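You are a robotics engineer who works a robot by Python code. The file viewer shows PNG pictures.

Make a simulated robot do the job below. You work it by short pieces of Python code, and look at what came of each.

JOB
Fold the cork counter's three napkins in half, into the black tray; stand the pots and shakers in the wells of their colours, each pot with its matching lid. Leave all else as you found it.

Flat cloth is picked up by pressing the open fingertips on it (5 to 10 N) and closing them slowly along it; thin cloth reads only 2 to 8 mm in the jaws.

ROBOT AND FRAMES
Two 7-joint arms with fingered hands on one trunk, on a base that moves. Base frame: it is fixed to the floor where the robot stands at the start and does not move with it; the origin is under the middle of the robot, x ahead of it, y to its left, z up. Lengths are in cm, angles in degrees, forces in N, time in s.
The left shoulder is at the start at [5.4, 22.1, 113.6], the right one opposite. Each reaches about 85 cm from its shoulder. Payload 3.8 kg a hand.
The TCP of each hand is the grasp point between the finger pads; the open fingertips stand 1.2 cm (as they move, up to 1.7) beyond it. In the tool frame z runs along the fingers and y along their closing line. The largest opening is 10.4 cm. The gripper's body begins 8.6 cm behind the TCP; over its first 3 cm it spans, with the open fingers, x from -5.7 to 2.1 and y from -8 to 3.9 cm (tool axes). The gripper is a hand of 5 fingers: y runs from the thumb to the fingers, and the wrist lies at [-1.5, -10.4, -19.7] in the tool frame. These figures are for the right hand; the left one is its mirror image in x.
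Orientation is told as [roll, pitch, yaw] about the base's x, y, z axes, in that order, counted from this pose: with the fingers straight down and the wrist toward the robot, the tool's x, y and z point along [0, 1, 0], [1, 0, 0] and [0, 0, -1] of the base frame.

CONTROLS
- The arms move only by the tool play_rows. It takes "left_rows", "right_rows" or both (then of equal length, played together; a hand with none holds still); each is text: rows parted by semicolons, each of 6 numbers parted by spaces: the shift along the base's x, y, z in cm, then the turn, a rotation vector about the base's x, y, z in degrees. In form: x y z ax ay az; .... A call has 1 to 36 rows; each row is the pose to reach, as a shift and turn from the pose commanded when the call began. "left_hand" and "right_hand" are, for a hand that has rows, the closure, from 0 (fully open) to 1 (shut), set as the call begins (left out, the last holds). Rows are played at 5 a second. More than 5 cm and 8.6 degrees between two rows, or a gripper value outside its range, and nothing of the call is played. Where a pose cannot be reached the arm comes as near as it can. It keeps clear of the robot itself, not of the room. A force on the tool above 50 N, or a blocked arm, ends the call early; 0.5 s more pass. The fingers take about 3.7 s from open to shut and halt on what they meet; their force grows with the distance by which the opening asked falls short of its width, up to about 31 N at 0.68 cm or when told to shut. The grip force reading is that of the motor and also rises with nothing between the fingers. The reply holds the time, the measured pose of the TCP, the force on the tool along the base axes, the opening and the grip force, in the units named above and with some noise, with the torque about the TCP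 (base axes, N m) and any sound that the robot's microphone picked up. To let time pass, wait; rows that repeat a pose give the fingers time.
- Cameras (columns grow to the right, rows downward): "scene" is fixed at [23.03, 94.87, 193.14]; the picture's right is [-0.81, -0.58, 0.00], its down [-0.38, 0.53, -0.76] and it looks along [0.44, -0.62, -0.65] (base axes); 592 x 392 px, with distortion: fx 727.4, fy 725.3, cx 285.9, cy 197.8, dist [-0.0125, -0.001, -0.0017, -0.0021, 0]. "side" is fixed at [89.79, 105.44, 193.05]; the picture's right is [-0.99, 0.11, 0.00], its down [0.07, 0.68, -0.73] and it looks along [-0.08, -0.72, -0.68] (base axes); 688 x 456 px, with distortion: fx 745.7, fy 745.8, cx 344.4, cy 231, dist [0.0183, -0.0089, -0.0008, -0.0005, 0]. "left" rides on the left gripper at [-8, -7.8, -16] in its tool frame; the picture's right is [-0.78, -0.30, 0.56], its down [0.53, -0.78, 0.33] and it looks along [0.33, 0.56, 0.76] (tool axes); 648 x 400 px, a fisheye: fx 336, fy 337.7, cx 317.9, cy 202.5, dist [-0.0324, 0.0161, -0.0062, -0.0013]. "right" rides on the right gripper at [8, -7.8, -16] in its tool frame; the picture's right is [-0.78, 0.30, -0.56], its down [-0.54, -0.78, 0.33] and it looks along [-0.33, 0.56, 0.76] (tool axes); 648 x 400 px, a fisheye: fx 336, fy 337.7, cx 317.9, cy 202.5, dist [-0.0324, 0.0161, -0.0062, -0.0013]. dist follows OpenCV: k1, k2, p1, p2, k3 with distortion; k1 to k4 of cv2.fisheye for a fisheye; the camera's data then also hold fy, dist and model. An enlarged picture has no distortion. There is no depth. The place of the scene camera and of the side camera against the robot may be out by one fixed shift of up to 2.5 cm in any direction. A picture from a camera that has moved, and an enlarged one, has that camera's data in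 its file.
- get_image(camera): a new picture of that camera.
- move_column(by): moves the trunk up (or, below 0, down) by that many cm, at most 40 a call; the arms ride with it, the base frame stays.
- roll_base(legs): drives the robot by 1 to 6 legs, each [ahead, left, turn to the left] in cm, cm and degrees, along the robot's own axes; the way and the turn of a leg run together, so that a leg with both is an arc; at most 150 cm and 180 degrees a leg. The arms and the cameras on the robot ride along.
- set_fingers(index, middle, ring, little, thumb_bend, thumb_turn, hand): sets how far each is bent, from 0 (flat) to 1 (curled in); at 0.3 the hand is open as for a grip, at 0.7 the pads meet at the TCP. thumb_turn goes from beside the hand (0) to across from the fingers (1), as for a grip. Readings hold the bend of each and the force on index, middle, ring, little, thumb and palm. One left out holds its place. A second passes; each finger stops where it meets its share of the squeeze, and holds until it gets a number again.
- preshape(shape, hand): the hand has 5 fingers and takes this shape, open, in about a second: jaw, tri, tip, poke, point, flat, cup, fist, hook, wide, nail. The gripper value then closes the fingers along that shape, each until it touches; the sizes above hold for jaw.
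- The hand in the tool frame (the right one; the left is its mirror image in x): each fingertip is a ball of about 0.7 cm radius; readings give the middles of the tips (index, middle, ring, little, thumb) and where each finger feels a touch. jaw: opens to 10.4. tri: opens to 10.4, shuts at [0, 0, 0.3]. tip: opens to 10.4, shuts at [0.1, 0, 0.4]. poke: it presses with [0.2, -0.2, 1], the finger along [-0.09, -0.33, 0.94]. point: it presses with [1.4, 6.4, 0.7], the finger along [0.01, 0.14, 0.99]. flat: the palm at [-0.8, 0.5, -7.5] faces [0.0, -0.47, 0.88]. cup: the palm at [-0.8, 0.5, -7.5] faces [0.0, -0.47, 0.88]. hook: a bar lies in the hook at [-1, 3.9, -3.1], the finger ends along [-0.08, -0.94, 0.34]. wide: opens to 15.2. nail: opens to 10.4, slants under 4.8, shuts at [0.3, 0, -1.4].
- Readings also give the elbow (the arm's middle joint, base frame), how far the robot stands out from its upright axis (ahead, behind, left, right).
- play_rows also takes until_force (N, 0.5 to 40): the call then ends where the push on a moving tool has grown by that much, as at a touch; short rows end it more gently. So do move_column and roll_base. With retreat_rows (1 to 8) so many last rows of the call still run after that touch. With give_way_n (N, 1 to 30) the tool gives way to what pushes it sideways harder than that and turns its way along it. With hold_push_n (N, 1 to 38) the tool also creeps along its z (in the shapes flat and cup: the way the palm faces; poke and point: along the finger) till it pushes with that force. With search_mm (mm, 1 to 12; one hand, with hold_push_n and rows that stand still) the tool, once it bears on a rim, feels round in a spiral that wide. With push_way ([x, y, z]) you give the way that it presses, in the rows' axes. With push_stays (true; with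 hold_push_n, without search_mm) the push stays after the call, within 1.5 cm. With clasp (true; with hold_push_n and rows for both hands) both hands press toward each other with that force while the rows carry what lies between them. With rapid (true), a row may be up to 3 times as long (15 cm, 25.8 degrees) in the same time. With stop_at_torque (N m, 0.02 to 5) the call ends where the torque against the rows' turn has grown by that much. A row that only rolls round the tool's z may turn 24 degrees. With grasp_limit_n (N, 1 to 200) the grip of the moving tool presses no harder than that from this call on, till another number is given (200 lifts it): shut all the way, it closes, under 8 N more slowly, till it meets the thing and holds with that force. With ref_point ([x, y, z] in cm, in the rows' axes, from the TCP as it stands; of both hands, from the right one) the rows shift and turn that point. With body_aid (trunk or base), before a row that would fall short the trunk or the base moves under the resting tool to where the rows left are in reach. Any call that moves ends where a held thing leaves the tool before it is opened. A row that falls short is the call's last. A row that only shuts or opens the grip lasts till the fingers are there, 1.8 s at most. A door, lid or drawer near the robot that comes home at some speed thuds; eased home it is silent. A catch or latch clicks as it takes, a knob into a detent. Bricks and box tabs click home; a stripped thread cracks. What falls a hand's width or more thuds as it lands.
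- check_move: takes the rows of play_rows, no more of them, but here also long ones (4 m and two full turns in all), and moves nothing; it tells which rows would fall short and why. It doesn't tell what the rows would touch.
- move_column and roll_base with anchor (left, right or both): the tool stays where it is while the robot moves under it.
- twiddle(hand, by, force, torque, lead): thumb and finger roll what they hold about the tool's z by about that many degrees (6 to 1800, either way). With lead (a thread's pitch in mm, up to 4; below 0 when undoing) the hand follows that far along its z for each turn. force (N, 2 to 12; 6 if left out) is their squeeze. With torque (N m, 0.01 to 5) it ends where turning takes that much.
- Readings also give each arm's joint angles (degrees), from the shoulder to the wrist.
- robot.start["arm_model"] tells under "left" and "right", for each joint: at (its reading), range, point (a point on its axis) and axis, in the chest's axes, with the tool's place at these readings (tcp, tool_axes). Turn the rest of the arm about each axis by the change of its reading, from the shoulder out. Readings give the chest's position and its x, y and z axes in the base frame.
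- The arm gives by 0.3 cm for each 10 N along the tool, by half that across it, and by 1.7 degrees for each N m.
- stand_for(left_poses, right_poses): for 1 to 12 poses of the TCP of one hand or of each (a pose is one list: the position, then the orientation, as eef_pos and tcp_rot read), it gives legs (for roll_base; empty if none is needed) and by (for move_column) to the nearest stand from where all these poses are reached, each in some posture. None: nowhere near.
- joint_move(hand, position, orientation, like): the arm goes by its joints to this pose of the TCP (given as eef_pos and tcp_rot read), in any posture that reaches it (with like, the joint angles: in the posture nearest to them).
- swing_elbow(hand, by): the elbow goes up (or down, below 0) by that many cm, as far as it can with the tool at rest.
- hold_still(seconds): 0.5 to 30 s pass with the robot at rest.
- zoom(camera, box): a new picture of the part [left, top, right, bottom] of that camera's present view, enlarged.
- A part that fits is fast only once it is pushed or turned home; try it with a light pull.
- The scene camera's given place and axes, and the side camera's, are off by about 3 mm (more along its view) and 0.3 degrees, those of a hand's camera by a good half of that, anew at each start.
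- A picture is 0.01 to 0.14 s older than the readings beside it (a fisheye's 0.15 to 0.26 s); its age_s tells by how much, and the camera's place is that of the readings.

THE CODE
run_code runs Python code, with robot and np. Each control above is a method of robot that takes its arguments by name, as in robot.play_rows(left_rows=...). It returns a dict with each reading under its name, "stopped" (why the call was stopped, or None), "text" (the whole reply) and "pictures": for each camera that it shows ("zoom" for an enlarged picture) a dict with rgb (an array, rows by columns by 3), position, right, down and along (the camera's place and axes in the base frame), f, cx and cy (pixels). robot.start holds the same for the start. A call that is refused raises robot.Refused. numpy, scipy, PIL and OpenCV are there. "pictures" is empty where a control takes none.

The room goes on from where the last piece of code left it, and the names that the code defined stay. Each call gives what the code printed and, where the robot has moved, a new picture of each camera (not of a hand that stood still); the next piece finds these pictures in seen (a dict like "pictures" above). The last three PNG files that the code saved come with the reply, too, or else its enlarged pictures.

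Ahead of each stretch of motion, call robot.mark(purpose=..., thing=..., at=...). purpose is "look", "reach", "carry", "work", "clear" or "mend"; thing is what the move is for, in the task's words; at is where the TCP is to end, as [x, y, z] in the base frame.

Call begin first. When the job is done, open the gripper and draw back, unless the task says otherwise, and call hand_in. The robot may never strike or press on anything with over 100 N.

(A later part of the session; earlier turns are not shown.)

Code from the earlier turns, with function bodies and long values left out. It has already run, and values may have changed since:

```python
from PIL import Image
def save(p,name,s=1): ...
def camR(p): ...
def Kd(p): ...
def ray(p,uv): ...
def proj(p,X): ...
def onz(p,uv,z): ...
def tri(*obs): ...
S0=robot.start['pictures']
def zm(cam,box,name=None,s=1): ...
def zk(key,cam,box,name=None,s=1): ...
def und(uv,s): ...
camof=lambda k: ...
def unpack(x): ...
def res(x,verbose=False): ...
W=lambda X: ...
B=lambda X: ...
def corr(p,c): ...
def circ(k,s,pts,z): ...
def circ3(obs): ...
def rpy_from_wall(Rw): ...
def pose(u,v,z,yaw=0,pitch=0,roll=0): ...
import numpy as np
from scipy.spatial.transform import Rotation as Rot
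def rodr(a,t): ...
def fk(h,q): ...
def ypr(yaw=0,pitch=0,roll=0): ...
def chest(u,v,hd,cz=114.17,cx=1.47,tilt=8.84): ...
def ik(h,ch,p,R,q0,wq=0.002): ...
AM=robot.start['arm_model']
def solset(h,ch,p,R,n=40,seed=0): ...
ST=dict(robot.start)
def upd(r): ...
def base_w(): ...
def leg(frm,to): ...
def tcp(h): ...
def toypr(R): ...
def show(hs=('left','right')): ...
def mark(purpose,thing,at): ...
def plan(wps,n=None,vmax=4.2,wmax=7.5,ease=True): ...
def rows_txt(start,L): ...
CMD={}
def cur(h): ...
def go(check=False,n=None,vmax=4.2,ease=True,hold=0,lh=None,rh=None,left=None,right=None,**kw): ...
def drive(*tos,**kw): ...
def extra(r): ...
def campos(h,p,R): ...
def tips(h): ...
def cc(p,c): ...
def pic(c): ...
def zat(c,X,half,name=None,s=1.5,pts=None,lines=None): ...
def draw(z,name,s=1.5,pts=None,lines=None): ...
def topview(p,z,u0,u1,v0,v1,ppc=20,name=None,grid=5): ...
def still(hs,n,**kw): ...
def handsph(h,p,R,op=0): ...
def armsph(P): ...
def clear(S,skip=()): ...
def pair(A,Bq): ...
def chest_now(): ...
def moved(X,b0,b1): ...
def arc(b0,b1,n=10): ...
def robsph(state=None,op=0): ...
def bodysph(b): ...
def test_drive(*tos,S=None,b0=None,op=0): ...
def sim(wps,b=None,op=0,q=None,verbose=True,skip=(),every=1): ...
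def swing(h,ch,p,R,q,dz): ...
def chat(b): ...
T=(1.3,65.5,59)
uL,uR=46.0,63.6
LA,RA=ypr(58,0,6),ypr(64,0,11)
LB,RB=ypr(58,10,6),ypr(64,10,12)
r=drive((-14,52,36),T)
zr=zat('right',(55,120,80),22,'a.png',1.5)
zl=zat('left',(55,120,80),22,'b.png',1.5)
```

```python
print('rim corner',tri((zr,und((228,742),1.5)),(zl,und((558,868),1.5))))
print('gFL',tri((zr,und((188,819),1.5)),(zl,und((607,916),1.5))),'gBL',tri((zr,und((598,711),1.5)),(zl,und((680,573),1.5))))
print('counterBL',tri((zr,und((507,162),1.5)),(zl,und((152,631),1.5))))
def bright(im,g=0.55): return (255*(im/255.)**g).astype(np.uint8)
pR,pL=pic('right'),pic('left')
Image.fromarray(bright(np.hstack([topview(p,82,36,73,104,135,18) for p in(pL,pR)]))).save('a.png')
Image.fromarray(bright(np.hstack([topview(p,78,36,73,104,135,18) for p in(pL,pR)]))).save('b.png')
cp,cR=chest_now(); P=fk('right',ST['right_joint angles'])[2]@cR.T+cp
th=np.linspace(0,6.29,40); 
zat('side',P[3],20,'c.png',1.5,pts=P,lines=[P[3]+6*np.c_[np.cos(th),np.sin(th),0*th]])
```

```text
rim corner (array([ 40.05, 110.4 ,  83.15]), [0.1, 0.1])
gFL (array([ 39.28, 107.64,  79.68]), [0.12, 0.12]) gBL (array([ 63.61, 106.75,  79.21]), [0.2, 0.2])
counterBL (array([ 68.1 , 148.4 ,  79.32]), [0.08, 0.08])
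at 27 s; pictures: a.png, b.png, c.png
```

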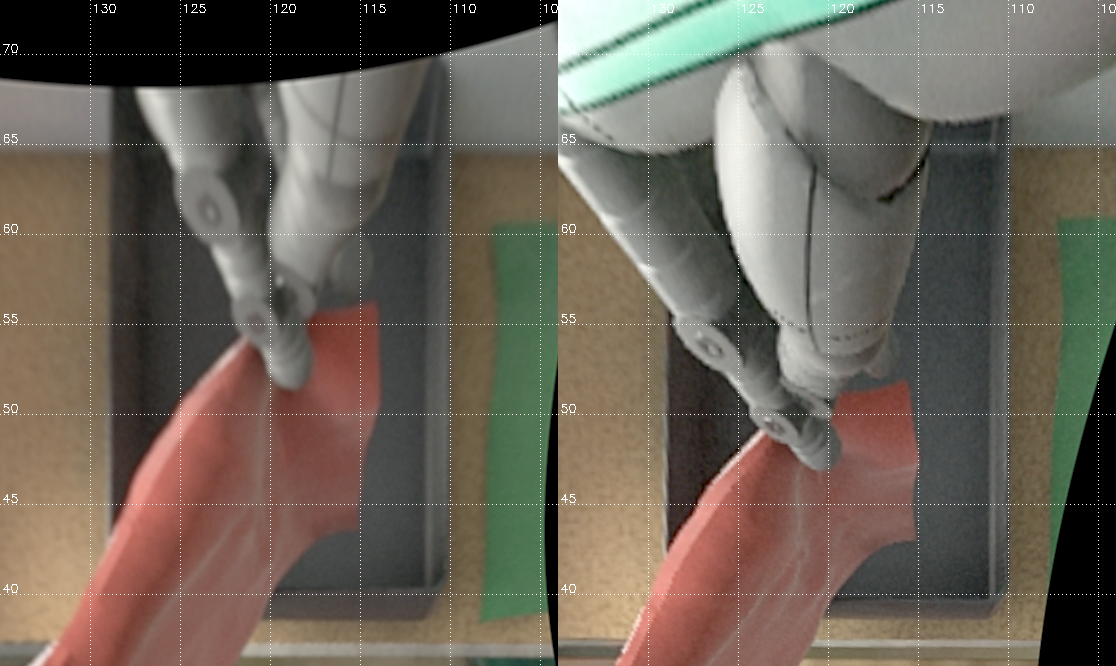

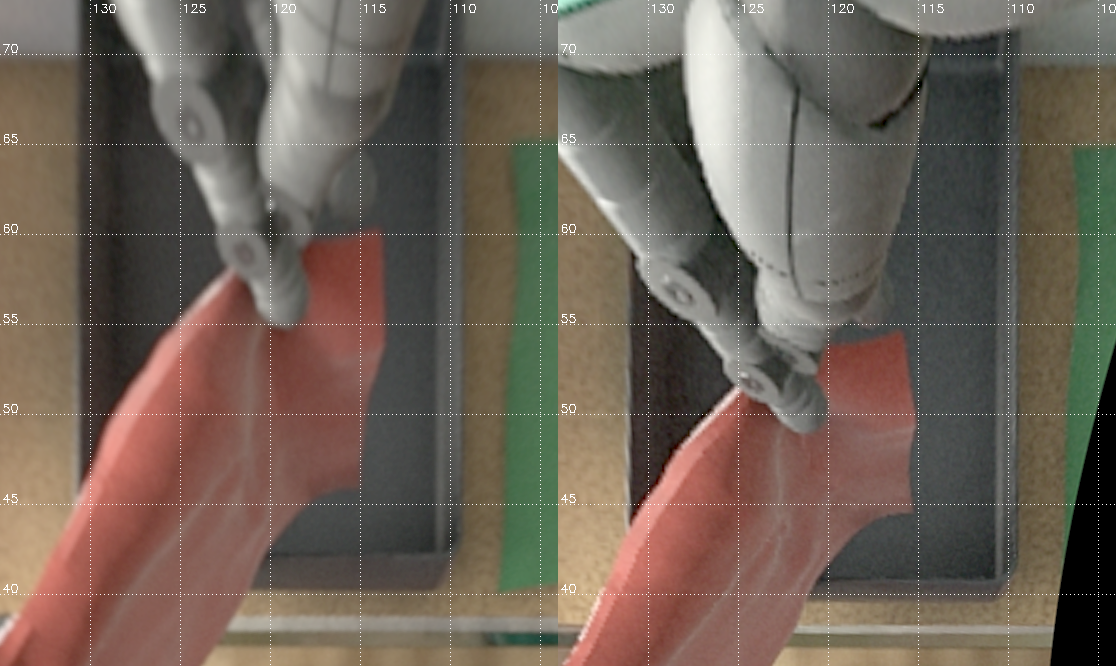

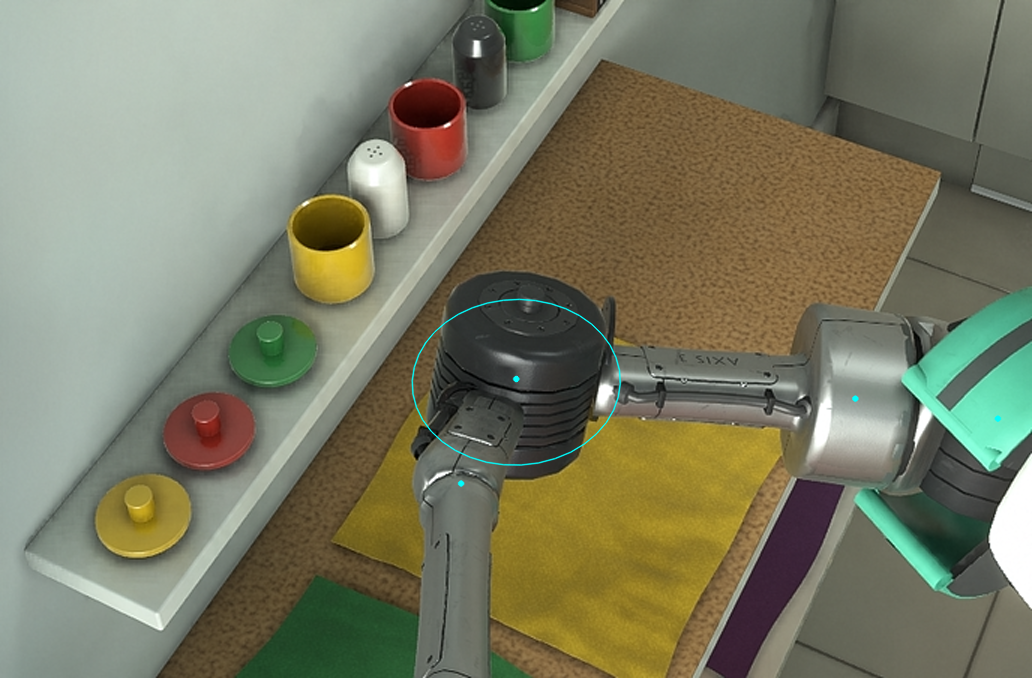

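```python
uL,uR=45.5,63.1
LA,RA=ypr(58,0,8),ypr(64,0,14)
LB,RB=ypr(58,10,6),ypr(64,10,13)
pl,pr=tcp('left')[0],tcp('right')[0]
def between(a,b,t,sep=17.63):
    c=(a[0]+a[1])/2*(1-t)+(b[0]+b[1])/2*t
    da=a[1]-a[0]; db=b[1]-b[0]; an=np.arctan2(da[1],da[0])*(1-t)+np.arctan2(db[1],db[0])*t
    d=np.array([np.cos(an),np.sin(an),0])*sep/2; return c-d,c+d
def slerp(Ra,Rb,t): return Rot.from_rotvec(Rot.from_matrix(Rb@Ra.T).as_rotvec()*t).as_matrix()@Ra
A_=(pl,pr); B_=(np.array([uL,113.2,95.3]),np.array([uR,113.2,95.3]))
wl=[];wr=[]
for t in(0.33,0.66,0.93):
    a,b=between(A_,B_,t); wl.append((a+[0,0,0.6],slerp(tcp('left')[1],LA,t))); wr.append((b+[0,0,0.6],slerp(tcp('right')[1],RA,t)))
wl.append(((uL,113.2,93),LA)); wr.append(((uR,113.2,93),RA))
fin=dict(left=wl+[((uL,119,87.5),ypr(58,5,7)),((uL,125,81.5),LB)],right=wr+[((uR,119,87.5),ypr(64,5,13)),((uR,125,81.5),RB)])
_=sim(fin,every=3)
_=go(check=True,**fin)
```

```text
l [ 27. 126.  95.] e0.0 H(16.7, 'trayFr', 0) A(15.3, 'table', 0) el[-10. 115.  97.]| r [ 43. 117.  95.] e0.0 H(12.3, 'trayFr', 0) A(4.4, 'shelf', 0) el[ 51.  78. 104.]| (1.2, (31, 31))
 l [ 33. 122.  96.] e0.0 H(14.2, 'trayFr', 0) A(16.4, 'table', 0) el[ -5. 115.  98.]| r [ 49. 116.  96.] e0.0 H(13.3, 'trayN', 25) A(3.7, 'shelf', 0) el[ 52.  76. 104.]| (0.8, (31, 31))
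 l [ 39. 118.  96.] e0.0 H(12.8, 'trayFr', 4) A(17.6, 'table', 0) el[  0. 113. 100.]| r [ 56. 115.  96.] e0.0 H(8.5, 'wall', 14) A(3.3, 'shelf', 0) el[ 52.  75. 104.]| (2.1, (31, 31))
 l [ 44. 114.  96.] e0.0 H(12.8, 'trayFr', 8) A(18.9, 'table', 7) el[  5. 109. 101.]| r [ 62. 113.  96.] e0.0 H(2.9, 'wall', 14) A(3.2, 'shelf', 0) el[ 52.  75. 104.]| (2.5, (22, 31))
 l [ 46. 115.  90.] e0.0 H(7.5, 'trayFr', 8) A(16.1, 'table', 0) el[  5. 110.  98.]| r [ 63. 115.  90.] e0.0 H(1.9, 'wall', 14) A(2.6, 'shelf', 0) el[ 53.  75. 102.]| (2.1, (19, 31))
 l [ 46. 121.  85.] e0.0 H(3.3, 'trayFr', 8) A(13.7, 'table', 0) el[  4. 111.  96.]| r [ 63. 121.  85.] e0.0 H(2.1, 'wall', 14) A(3.6, 'shelf', 4) el[ 51.  79. 100.]| (2.1, (19, 31))
 l [ 46. 125.  82.] e0.0 H(0.3, 'trayF', 12) A(12.1, 'table', 0) el[  3. 111.  94.]| r [ 63. 125.  82.] e0.0 H(1.3, 'trayF', 1) A(4.8, 'shelf', 3) el[49. 81. 98.]| (1.9, (19, 31))
{'left': array([101.,   3., -73.,  63.,  37., -69.,  61.]), 'right': array([ 109.,   29.,  -86.,   54., -124.,   53., -155.])}
12 rows; every row is in reach
left fingertips at the last pose, as now bent (base frame): [[105.2, 79.6, 81.6], [106.5, 82.0, 81.5], [104.4, 82.7, 81.5], [103.9, 84.5, 82.3], [105.7, 80.9, 82.0]]
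right fingertips at the last pose, as now bent (base frame): [[120.1, 71.3, 81.2], [122.4, 70.4, 81.5], [121.5, 68.4, 82.4], [122.6, 67.5, 83.7], [121.4, 71.0, 81.8]]
at 27 s; pictures: scene, side
```

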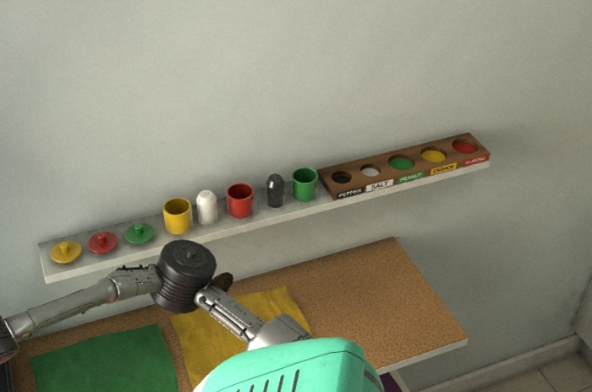

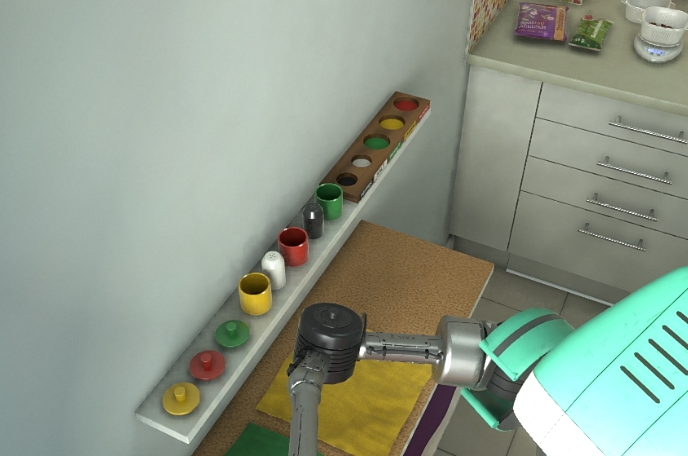

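```python
uL,uR=45.5,62.9
wl[-1]=((uL,113.2,92.5),LA); wr[-1]=((uR,113.2,92.5),RA)
mark('carry','red napkin',(54.3,125,81.5))
r=go(left=wl,right=wr,vmax=2.8); show(); extra(r)
zr=zat('right',(54,116,82),17,'a.png',1.5); zl=zat('left',(54,116,82),17,'b.png',1.5)
```

```text
t 29.8 stopped None base [ 0.76 65.51 59.55] chest [ 4.6  71.76 99.65] tilt 20.5
left p [ 45.48 113.09  92.54] ypr [58.   0.1  7.8] F [ 0.41 -0.45  0.1 ] open 0.43 gf 31.3 ff [0.1, 0.0, 0.1, 0.1, 0.0, 0.0] 
    elbow [  5.1  109.23 101.9 ] q [115.9, -1.5, -72.7, 68.2, 57.1, -86.4, 67.3]
right p [ 62.97 113.14  92.53] ypr [63.9  0.2 14. ] F [-0.22 -0.02 -0.2 ] open 0.0 gf 30.8 ff [0.0, 0.0, 0.1, 0.1, 0.0, 0.0] 
    elbow [ 52.83  73.69 102.61] q [120.2, 44.9, -81.6, 75.2, -114.2, 77.6, -158.8]
  >> left joints allow a turn about the tool's z of: [90.0, -40.0]
  >> right joints allow a turn about the tool's z of: [100.0, -10.0]
at 31 s; pictures: scene, right, left, side, a.png, b.png
```

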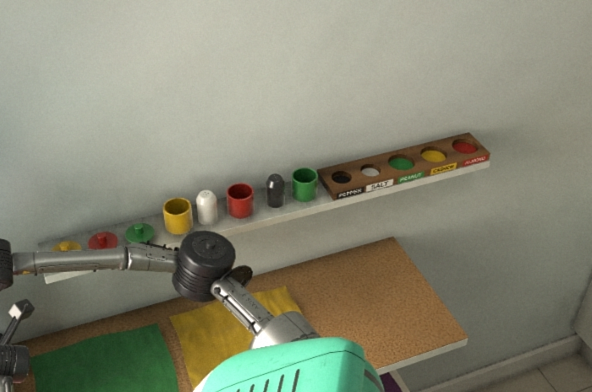

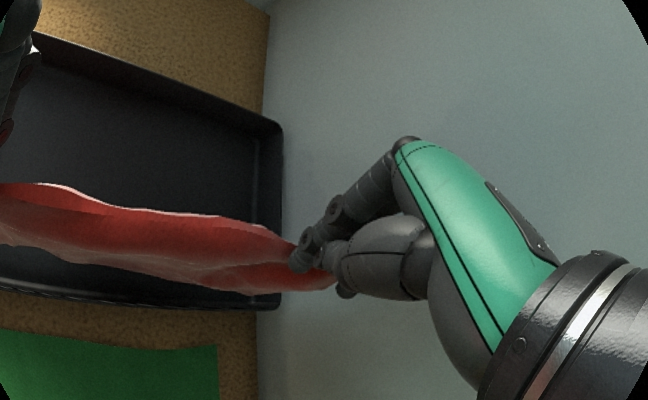

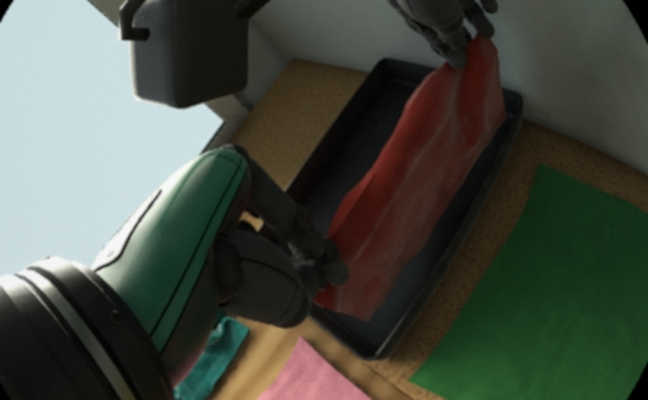

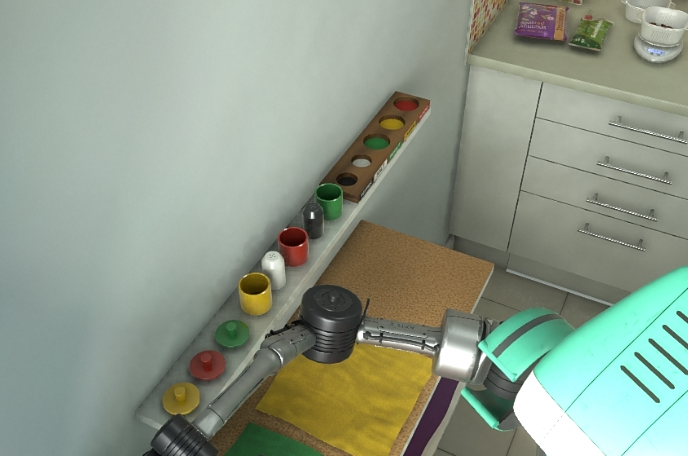

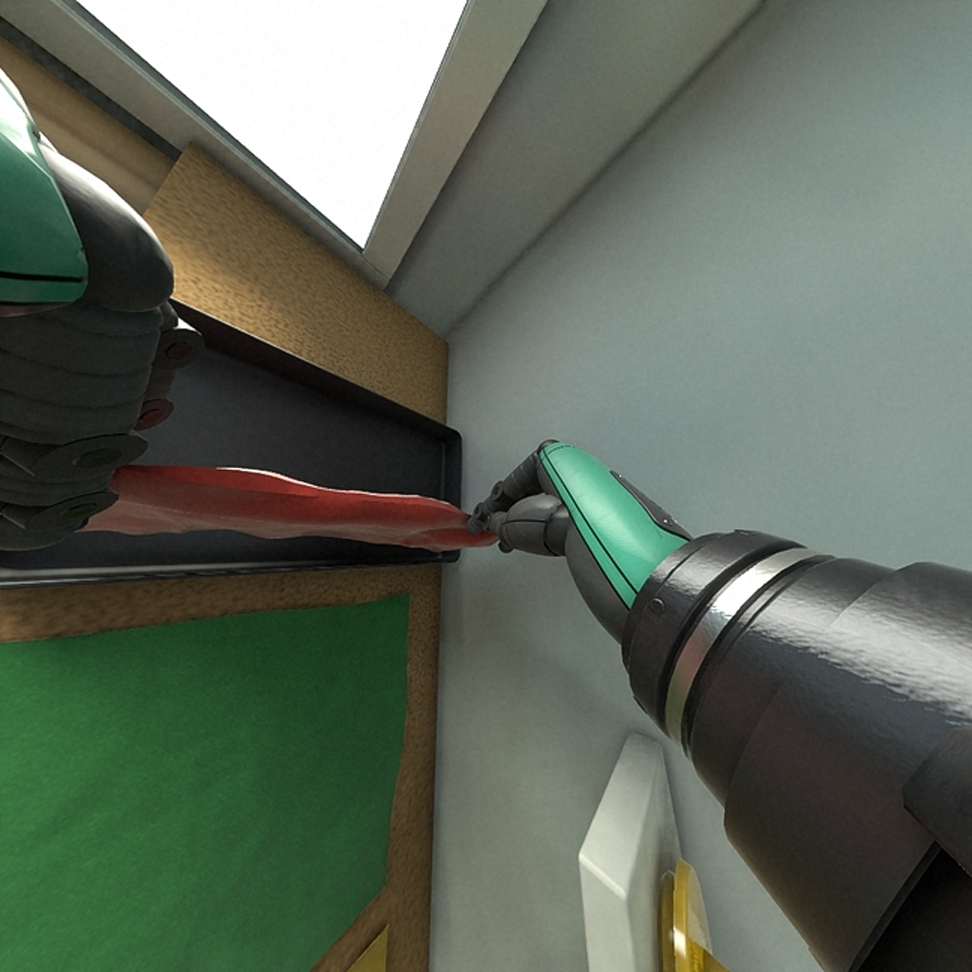

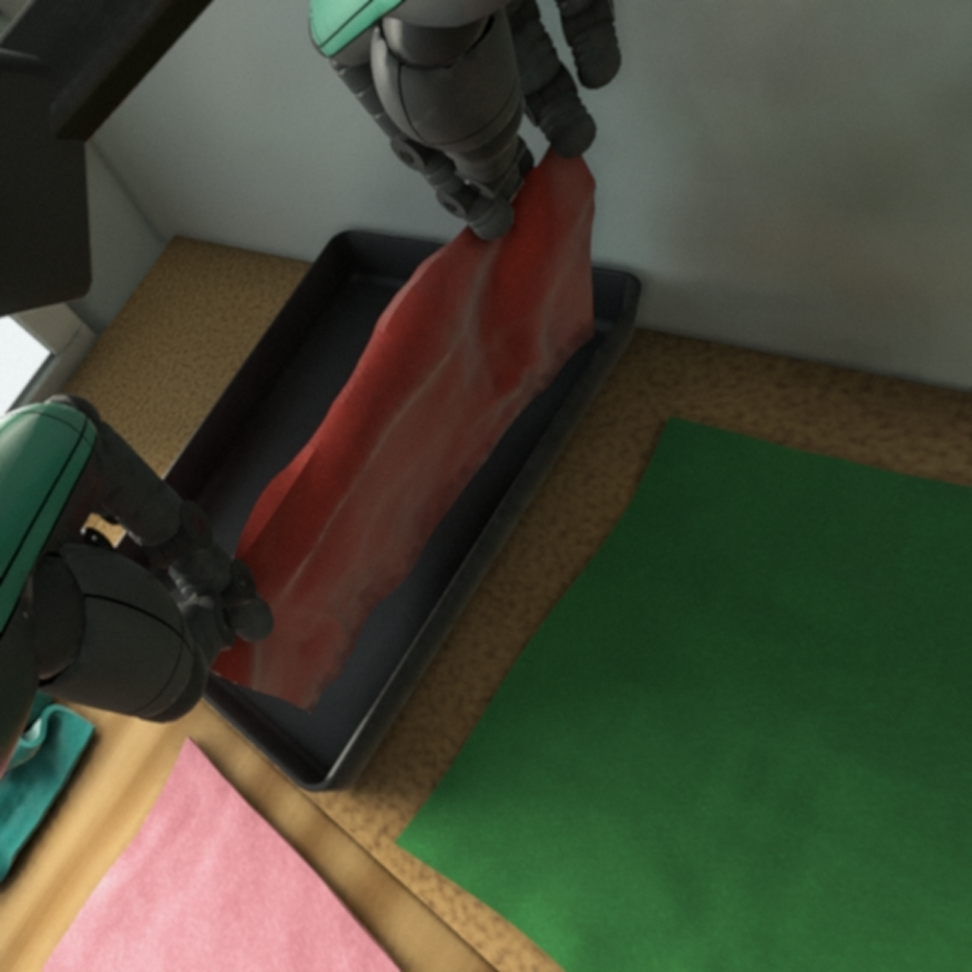

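```python
print(onz(zl,und([(309,712),(593,333)],1.5),80.7))
arcw=[(113.6,90.8,0),(116,89.5,2),(119,87.8,4),(122,85.3,7),(124.2,82.9,9),(125.2,81.2,10)]
def laypath(dz=0,dv=0):
    L=[((uL,v-0.4+dv,z+dz),ypr(58,pt,8-0.3*pt)) for v,z,pt in arcw]
    R=[((uR,v+dv,z+dz),ypr(64,pt,14-0.1*pt)) for v,z,pt in arcw]
    return dict(left=L,right=R)
r=go(**laypath(),vmax=1.9); show(); extra(r)
pR,pL=pic('right'),pic('left')
Image.fromarray(bright(np.hstack([topview(p,78.5,36,73,104,135,18) for p in(pL,pR)]),0.7)).save('c.png')
zr=zat('right',(54,120,79),10,'a.png',1.5); zl=zat('left',(54,120,79),12,'b.png',1.5)
```

```text
[[ 42.83 112.9   80.7 ]
 [ 67.07 110.99  80.7 ]]
t 34.4 stopped None base [ 0.76 65.51 59.55] chest [ 4.61 71.76 99.7 ] tilt 20.5
left p [ 45.47 124.76  81.25] ypr [58.  10.   5.1] F [ 0.5  -0.04  0.1 ] open 0.55 gf 27.0 ff [0.0, 0.0, 0.0, 0.1, 0.0, 0.1] 
    elbow [  2.95 110.95  96.21] q [105.5, 4.1, -81.5, 63.0, 42.9, -66.9, 65.4]
right p [ 62.93 125.12  81.27] ypr [64.  10.1 12.8] F [-0.75 -0.13 -0.2 ] open 0.0 gf 30.8 ff [0.1, 0.1, 0.0, 0.0, 0.0, 0.0] 
    elbow [49.05 81.37 97.7 ] q [108.5, 28.5, -85.0, 54.3, -124.3, 53.1, -154.5]
  >> left joints allow a turn about the tool's z of: [80.0, -40.0]
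  >> right joints allow a turn about the tool's z of: [60.0, -10.0]
at 34 s; pictures: scene, right, left, side, c.png, a.png, b.png
```

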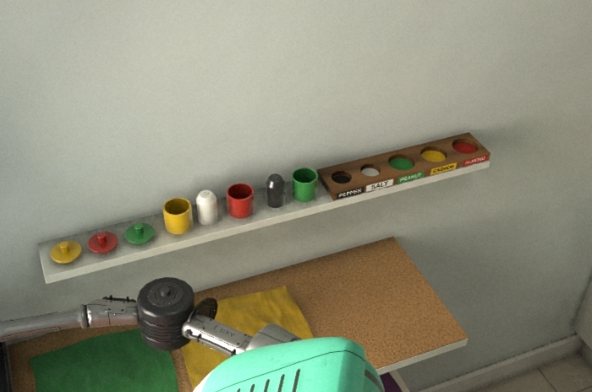

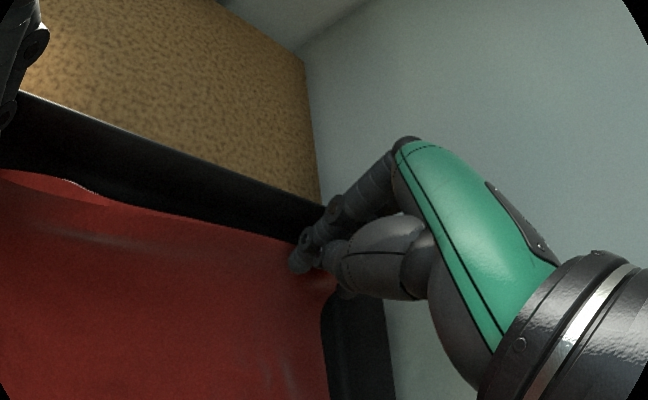

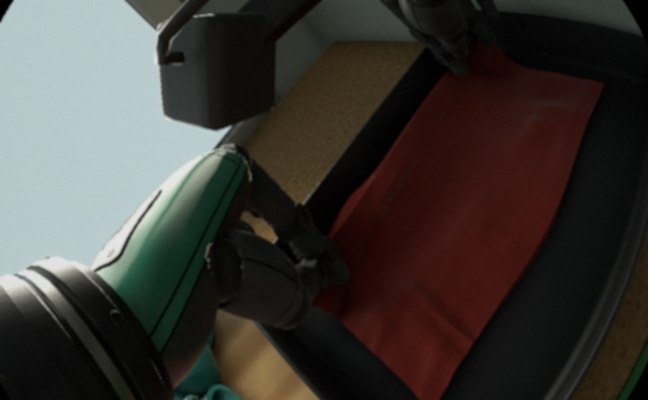

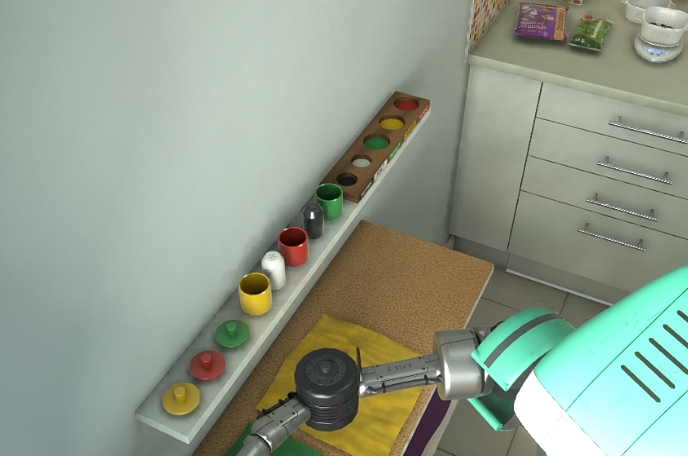

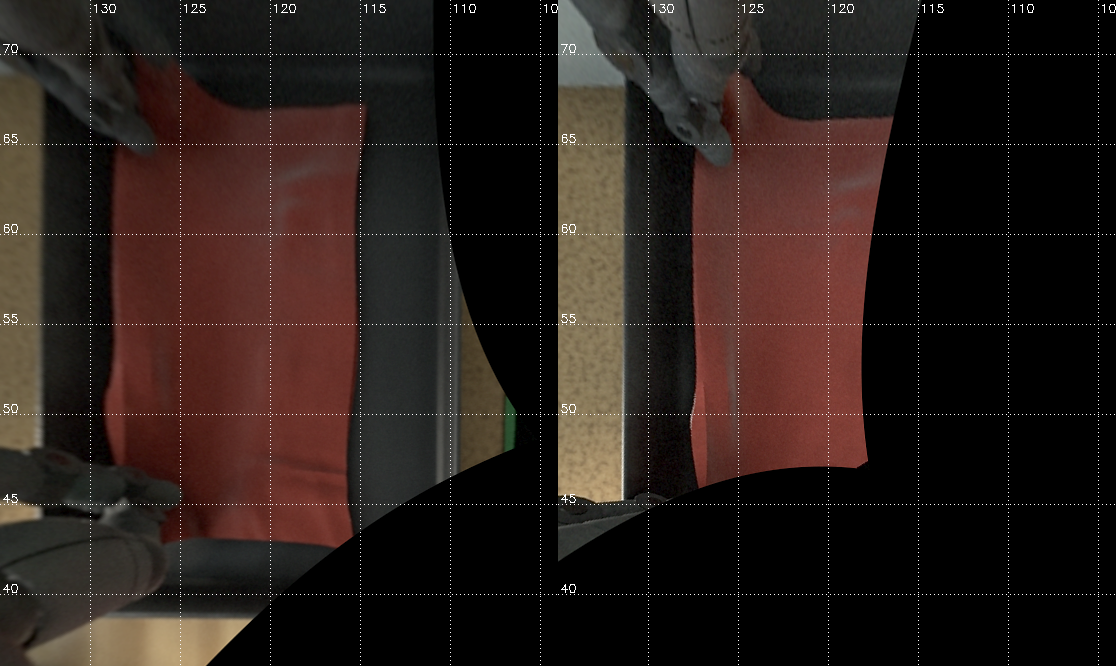

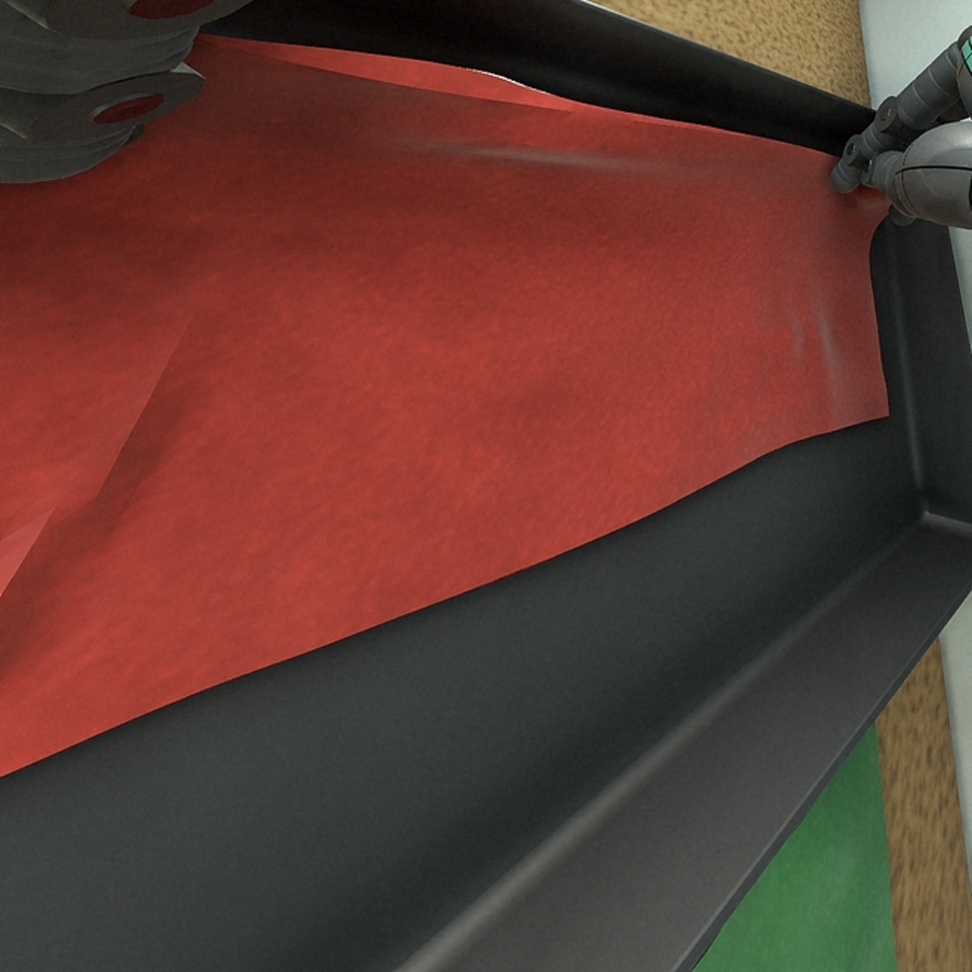

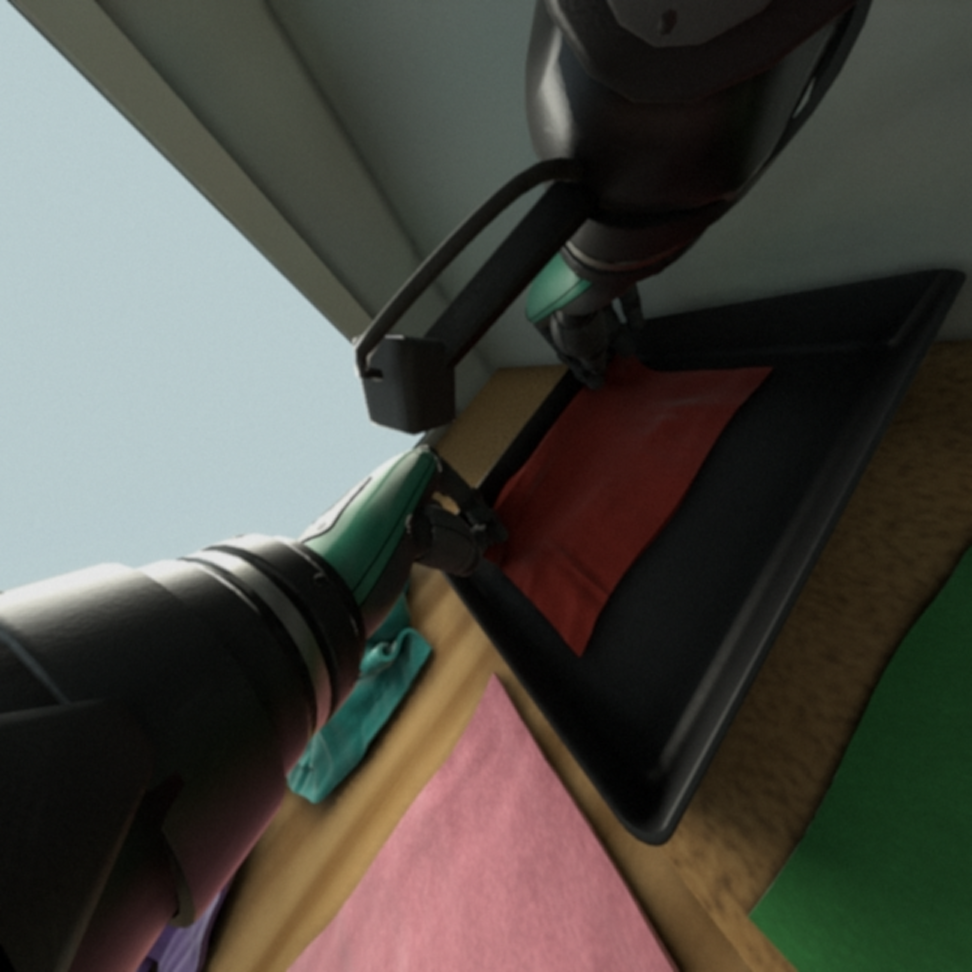

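```python
mark('clear','red napkin',(52,123,90))
def release(dz=0):
    (pl,Rl),(pr,Rr)=cur('left'),cur('right')
    out={'left':[],'right':[]}
    for dv,z,du in((-0.05,0.1,0),(-0.1,0.25,0),(-0.2,0.5,0),(-0.3,0.9,0),(-0.3,1.8,0),(-0.3,3.5,-0.2),(-0.5,5.8,-0.8),(-1,8,-2),(-1.6,9.3,-3.5),(-2,9.8,-4.5)):
        out['left'].append((pl+[du,dv,z],Rl)); out['right'].append((pr+[du,dv,z],Rr))
    r=upd(robot.play_rows(left_rows=rows_txt((pl,Rl),out['left']),right_rows=rows_txt((pr,Rr),out['right']),left_hand=0.76,right_hand=0.76))
    CMD.clear(); return r
r=release(); show(); extra(r)
pR,pL=pic('right'),pic('left')
Image.fromarray(bright(np.hstack([topview(p,78.5,36,73,104,135,18) for p in(pL,pR)]),0.7)).save('c.png')
zr=zat('right',(54,120,79),13,'a.png',1.5); zl=zat('left',(54,120,79),14,'b.png',1.5)
```

```text
t 37.0 stopped None base [ 0.76 65.51 59.55] chest [ 4.64 71.78 99.65] tilt 20.5
left p [ 40.93 122.77  91.08] ypr [58.  10.1  5.1] F [-0.2  -0.25  0.3 ] open 2.52 gf 0.1 ff [0.0, 0.1, 0.0, 0.0, 0.0, 0.1] 
    elbow [ -0.86 113.01 100.2 ] q [112.7, 12.3, -75.8, 77.7, 49.0, -79.0, 64.8]
right p [ 58.44 123.08  91.06] ypr [63.9 10.2 12.8] F [-0.61  0.2  -0.1 ] open 2.41 gf 0.0 ff [0.0, 0.0, 0.0, 0.0, 0.0, 0.1] 
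    elbow [ 50.03  79.5  101.69] q [117.2, 32.4, -83.0, 67.5, -122.5, 66.4, -150.7]
  >> left joints allow a turn about the tool's z of: [100.0, -60.0]
  >> right joints allow a turn about the tool's z of: [70.0, -10.0]
at 37 s; pictures: scene, right, left, side, c.png, a.png, b.png
```

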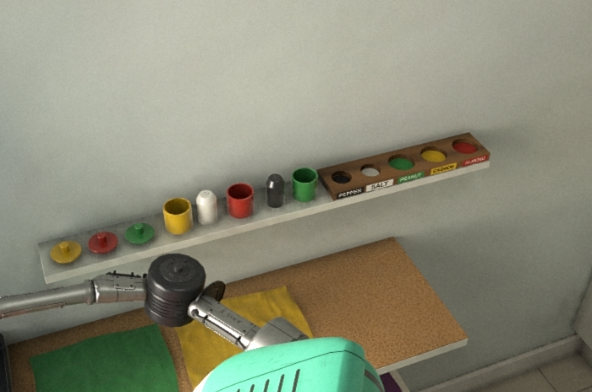

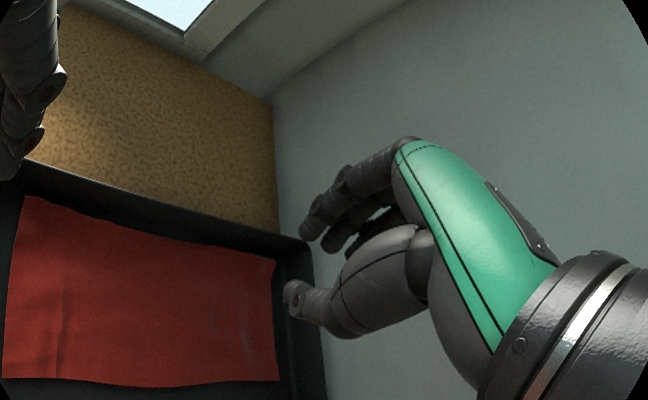

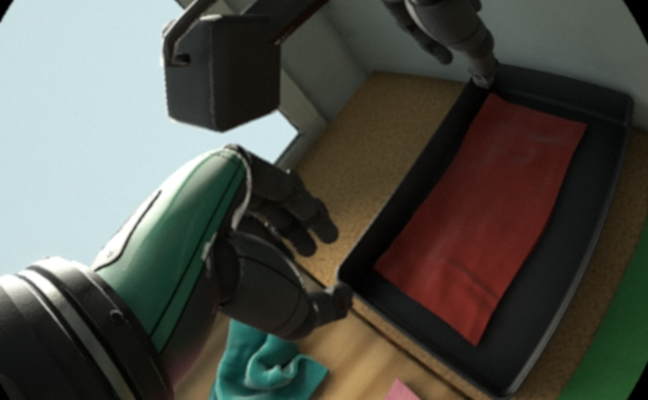

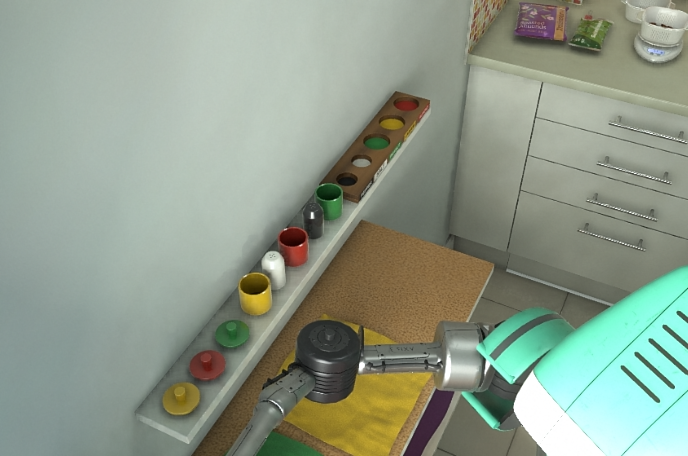

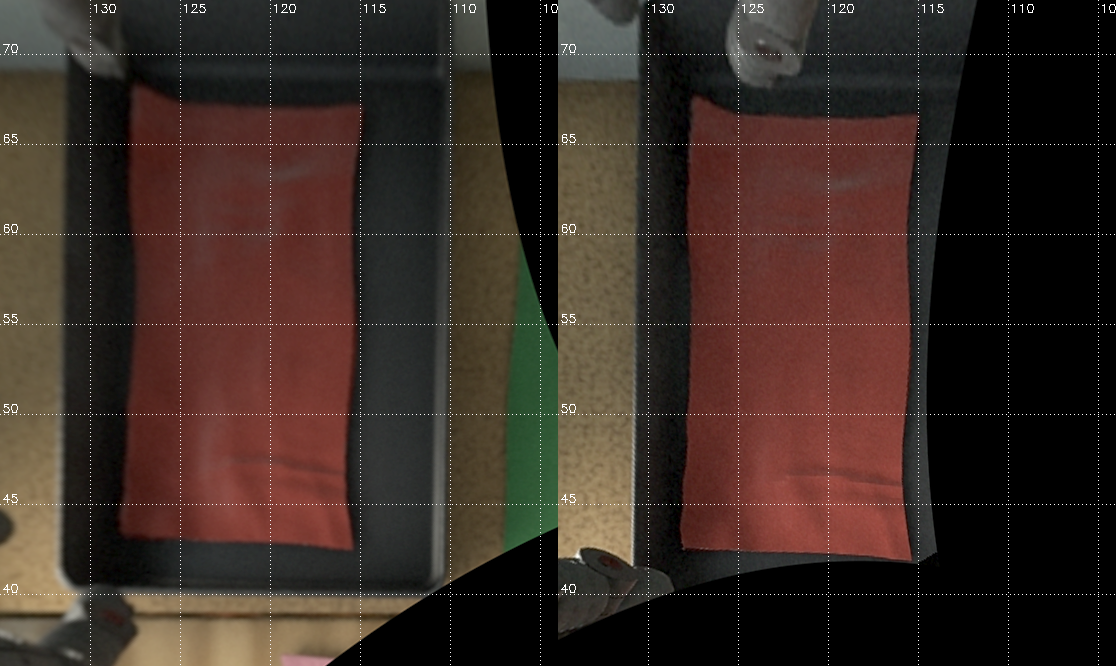

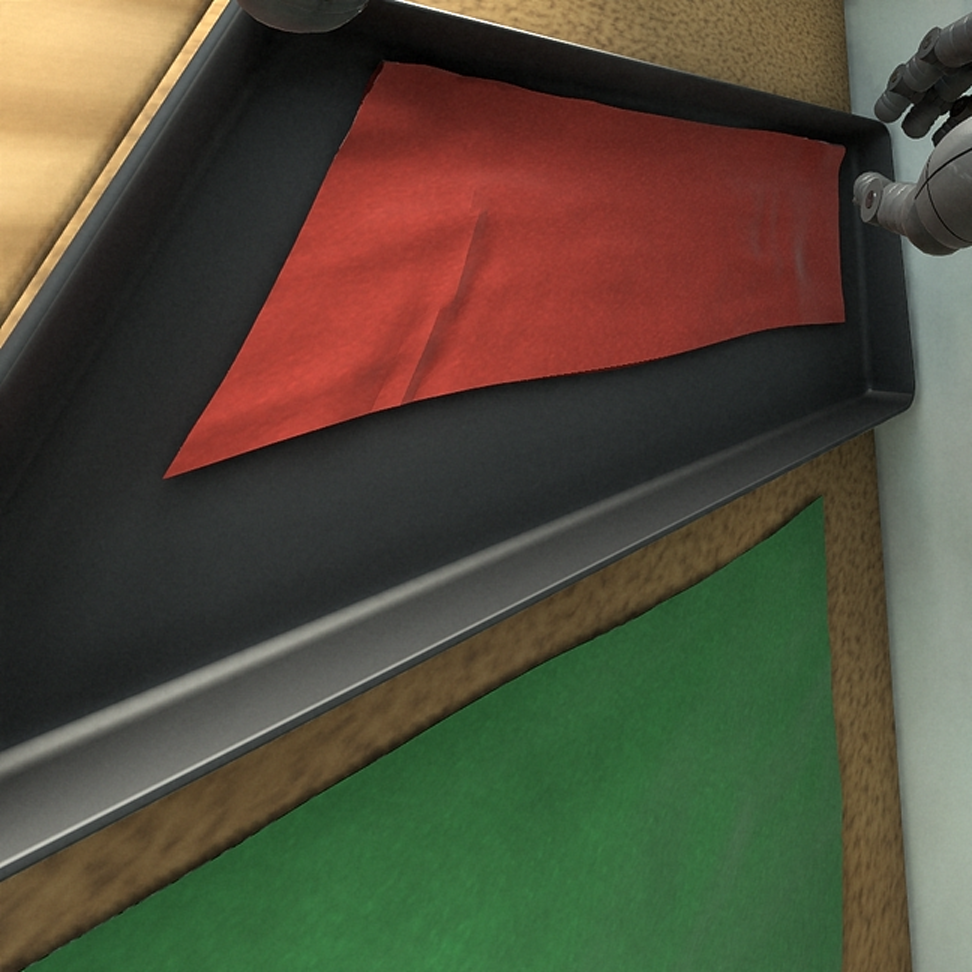

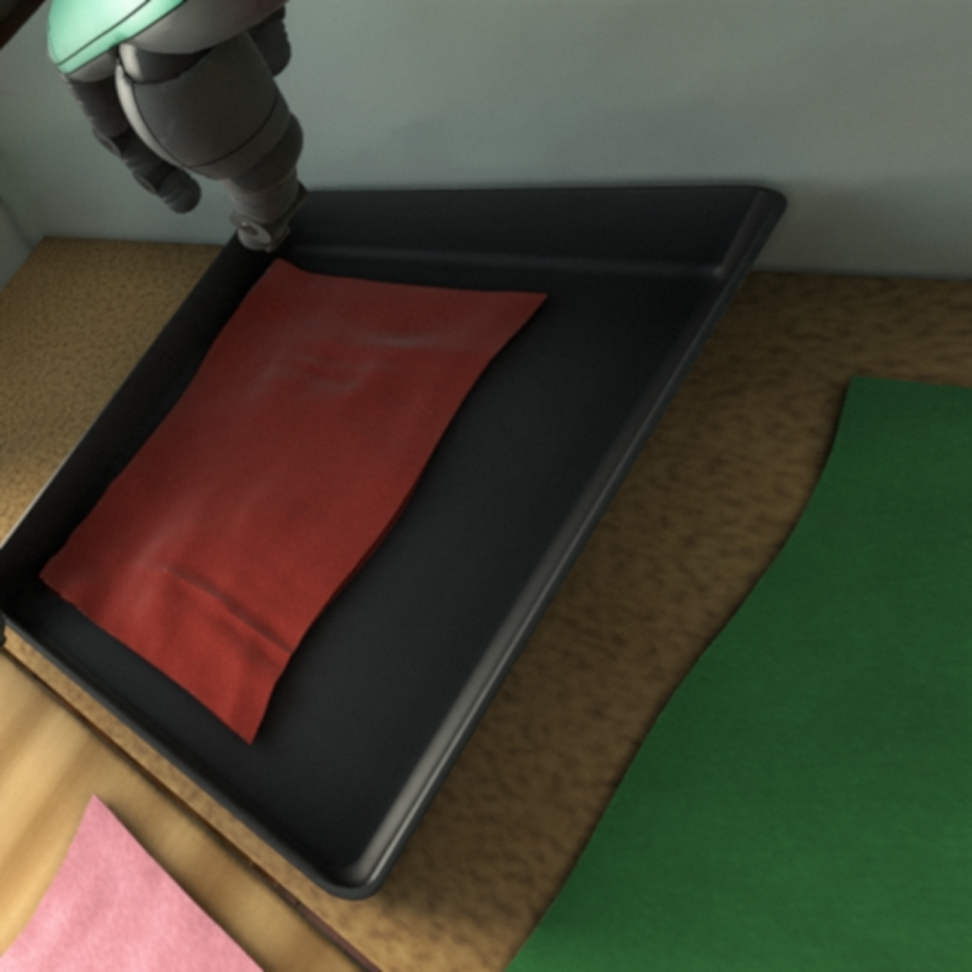

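```python
def rel(x,y,z,R,b=None):
    b=base_w() if b is None else b
    p,Rz=moved((x,y,z),(0,0,0),b); return p,Rz@R
Y=(-13,66.6,0)
RL=ypr(-14,1,4); RR=ypr(1,1,-4)
back=dict(left=[rel(59,10,90,RL)],right=[rel(59,-9.5,90,RR)])
qq,state=sim(back,op=6,every=2)
test_drive(Y,S=robsph(state,op=6.2))
Image.fromarray(np.hstack([topview(cc(S0[c],c),78.3,36,70,50,84,18) for c in('side','scene')])).save('c.png')
```

```text
l [ 40. 123.  91.] e0.0 H(7.6, 'trayFr', 25) A(18.0, 'table', 0) el[ -2. 113. 100.]| r [ 58. 123.  91.] e0.0 H(6.8, 'wall', 12) A(4.8, 'shelf', 0) el[ 50.  79. 102.]| (1.9, (19, 31))
 l [ 37. 122.  91.] e0.0 H(8.3, 'trayFr', 0) A(17.6, 'table', 0) el[ -5. 114. 100.]| r [ 54. 121.  91.] e0.0 H(9.3, 'trayF', 0) A(3.9, 'shelf', 0) el[ 51.  78. 102.]| (3.1, (31, 31))
 l [ 33. 122.  91.] e0.0 H(8.9, 'trayFr', 0) A(17.1, 'table', 0) el[ -8. 115.  99.]| r [ 50. 118.  91.] e0.0 H(8.2, 'trayN', 25) A(3.2, 'shelf', 0) el[ 52.  76. 101.]| (1.8, (31, 31))
 l [ 30. 122.  90.] e0.0 H(10.6, 'trayFr', 0) A(16.7, 'table', 0) el[-11. 115.  99.]| r [ 47. 116.  90.] e0.0 H(7.3, 'trayN', 25) A(2.7, 'shelf', 0) el[ 52.  75. 101.]| (1.3, (31, 31))
 l [ 26. 122.  90.] e0.0 H(13.0, 'table', 25) A(16.4, 'table', 0) el[-15. 115.  98.]| r [ 43. 114.  90.] e0.0 H(7.0, 'trayN', 25) A(2.4, 'shelf', 0) el[ 53.  74. 101.]| (1.9, (31, 31))
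 l [ 23. 121.  90.] e0.0 H(13.0, 'table', 25) A(16.1, 'table', 0) el[-18. 115.  98.]| r [ 40. 112.  90.] e0.0 H(7.1, 'trayFr', 0) A(2.2, 'shelf', 0) el[ 53.  74. 101.]| (3.1, (31, 31))
 l [ 22. 121.  90.] e0.0 H(12.9, 'table', 4) A(16.1, 'table', 0) el[-18. 115.  98.]| r [ 39. 112.  90.] e0.0 H(6.9, 'trayFr', 4) A(2.2, 'shelf', 0) el[ 53.  74. 101.]| (3.5, (31, 31))
{'left': array([107.,  47., -67., 111.,  69., -81.,  48.]), 'right': array([ 116.,   45.,  -77.,  111., -114.,   85., -114.])}
(-13, 66.6, 0) {'left': (7.0, 'trayN', 4), 'right': (2.9, 'shelf', 33), 'body': (4.5, 'table', 10)}
at 37 s; pictures: c.png
```

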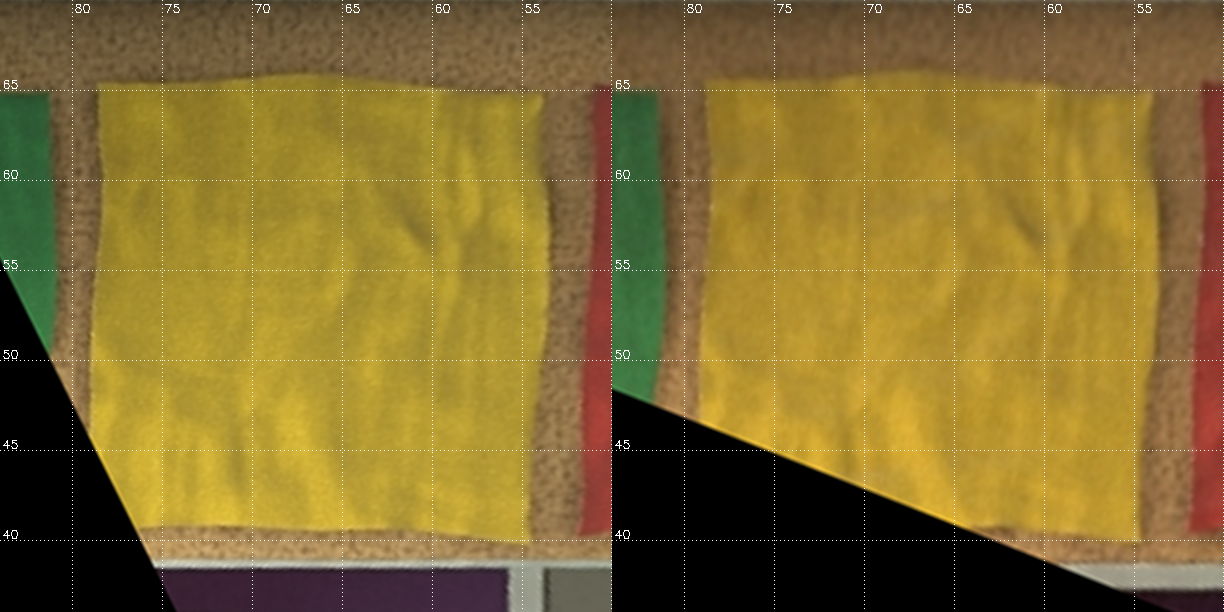

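```python
Y=(-14,66.4,0)
back=dict(left=[rel(61,10,90,RL)],right=[rel(61,-9.5,90,RR)])
qq,state=sim(back,op=6,verbose=False); test_drive(Y,S=robsph(state,op=6.2))
mark('reach','yellow napkin',(52.6,66.4,79))
r=go(**back,lh=0.40,rh=0.40); extra(r)
test_drive(Y,op=6.2)
r=drive(Y); show(); extra(r)
pR,pL=pic('right'),pic('left')
Image.fromarray(np.hstack([topview(p,78.3,36,70,50,84,18) for p in(pL,pR)])).save('c.png')
```

```text
(-14, 66.4, 0) {'left': (6.9, 'trayN', 4), 'right': (3.2, 'shelf', 33), 'body': (4.6, 'table', 10)}
  >> left joints allow a turn about the tool's z of: [120.0, -140.0]
  >> right joints allow a turn about the tool's z of: [130.0, -40.0]
(-14, 66.4, 0) {'left': (6.9, 'trayN', 4), 'right': (3.3, 'shelf', 33), 'body': (4.6, 'table', 10)}
t 41.9 stopped None base [-13.89  66.76   0.25] chest [-6.66 66.47 99.58] tilt 20.5
left p [46.86 76.84 90.05] ypr [-13.9   0.9   3.7] F [-0.39 -0.13  0.3 ] open 6.18 gf 0.0 ff [0.0, 0.1, 0.0, 0.1, 0.0, 0.1] 
    elbow [ 19.37 107.58  98.51] q [108.5, 45.3, -68.9, 105.8, 69.4, -80.1, 45.8]
right p [47.04 57.44 90.1 ] ypr [ 1.2  0.9 -3.9] F [-0.38  0.23 -0.4 ] open 6.26 gf 0.1 ff [0.0, 0.0, 0.1, 0.1, 0.0, 0.1] 
    elbow [ 20.5   26.73 101.2 ] q [116.4, 43.0, -78.2, 106.5, -113.4, 83.2, -116.6]
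at 42 s; pictures: scene, right, left, side, c.png
```

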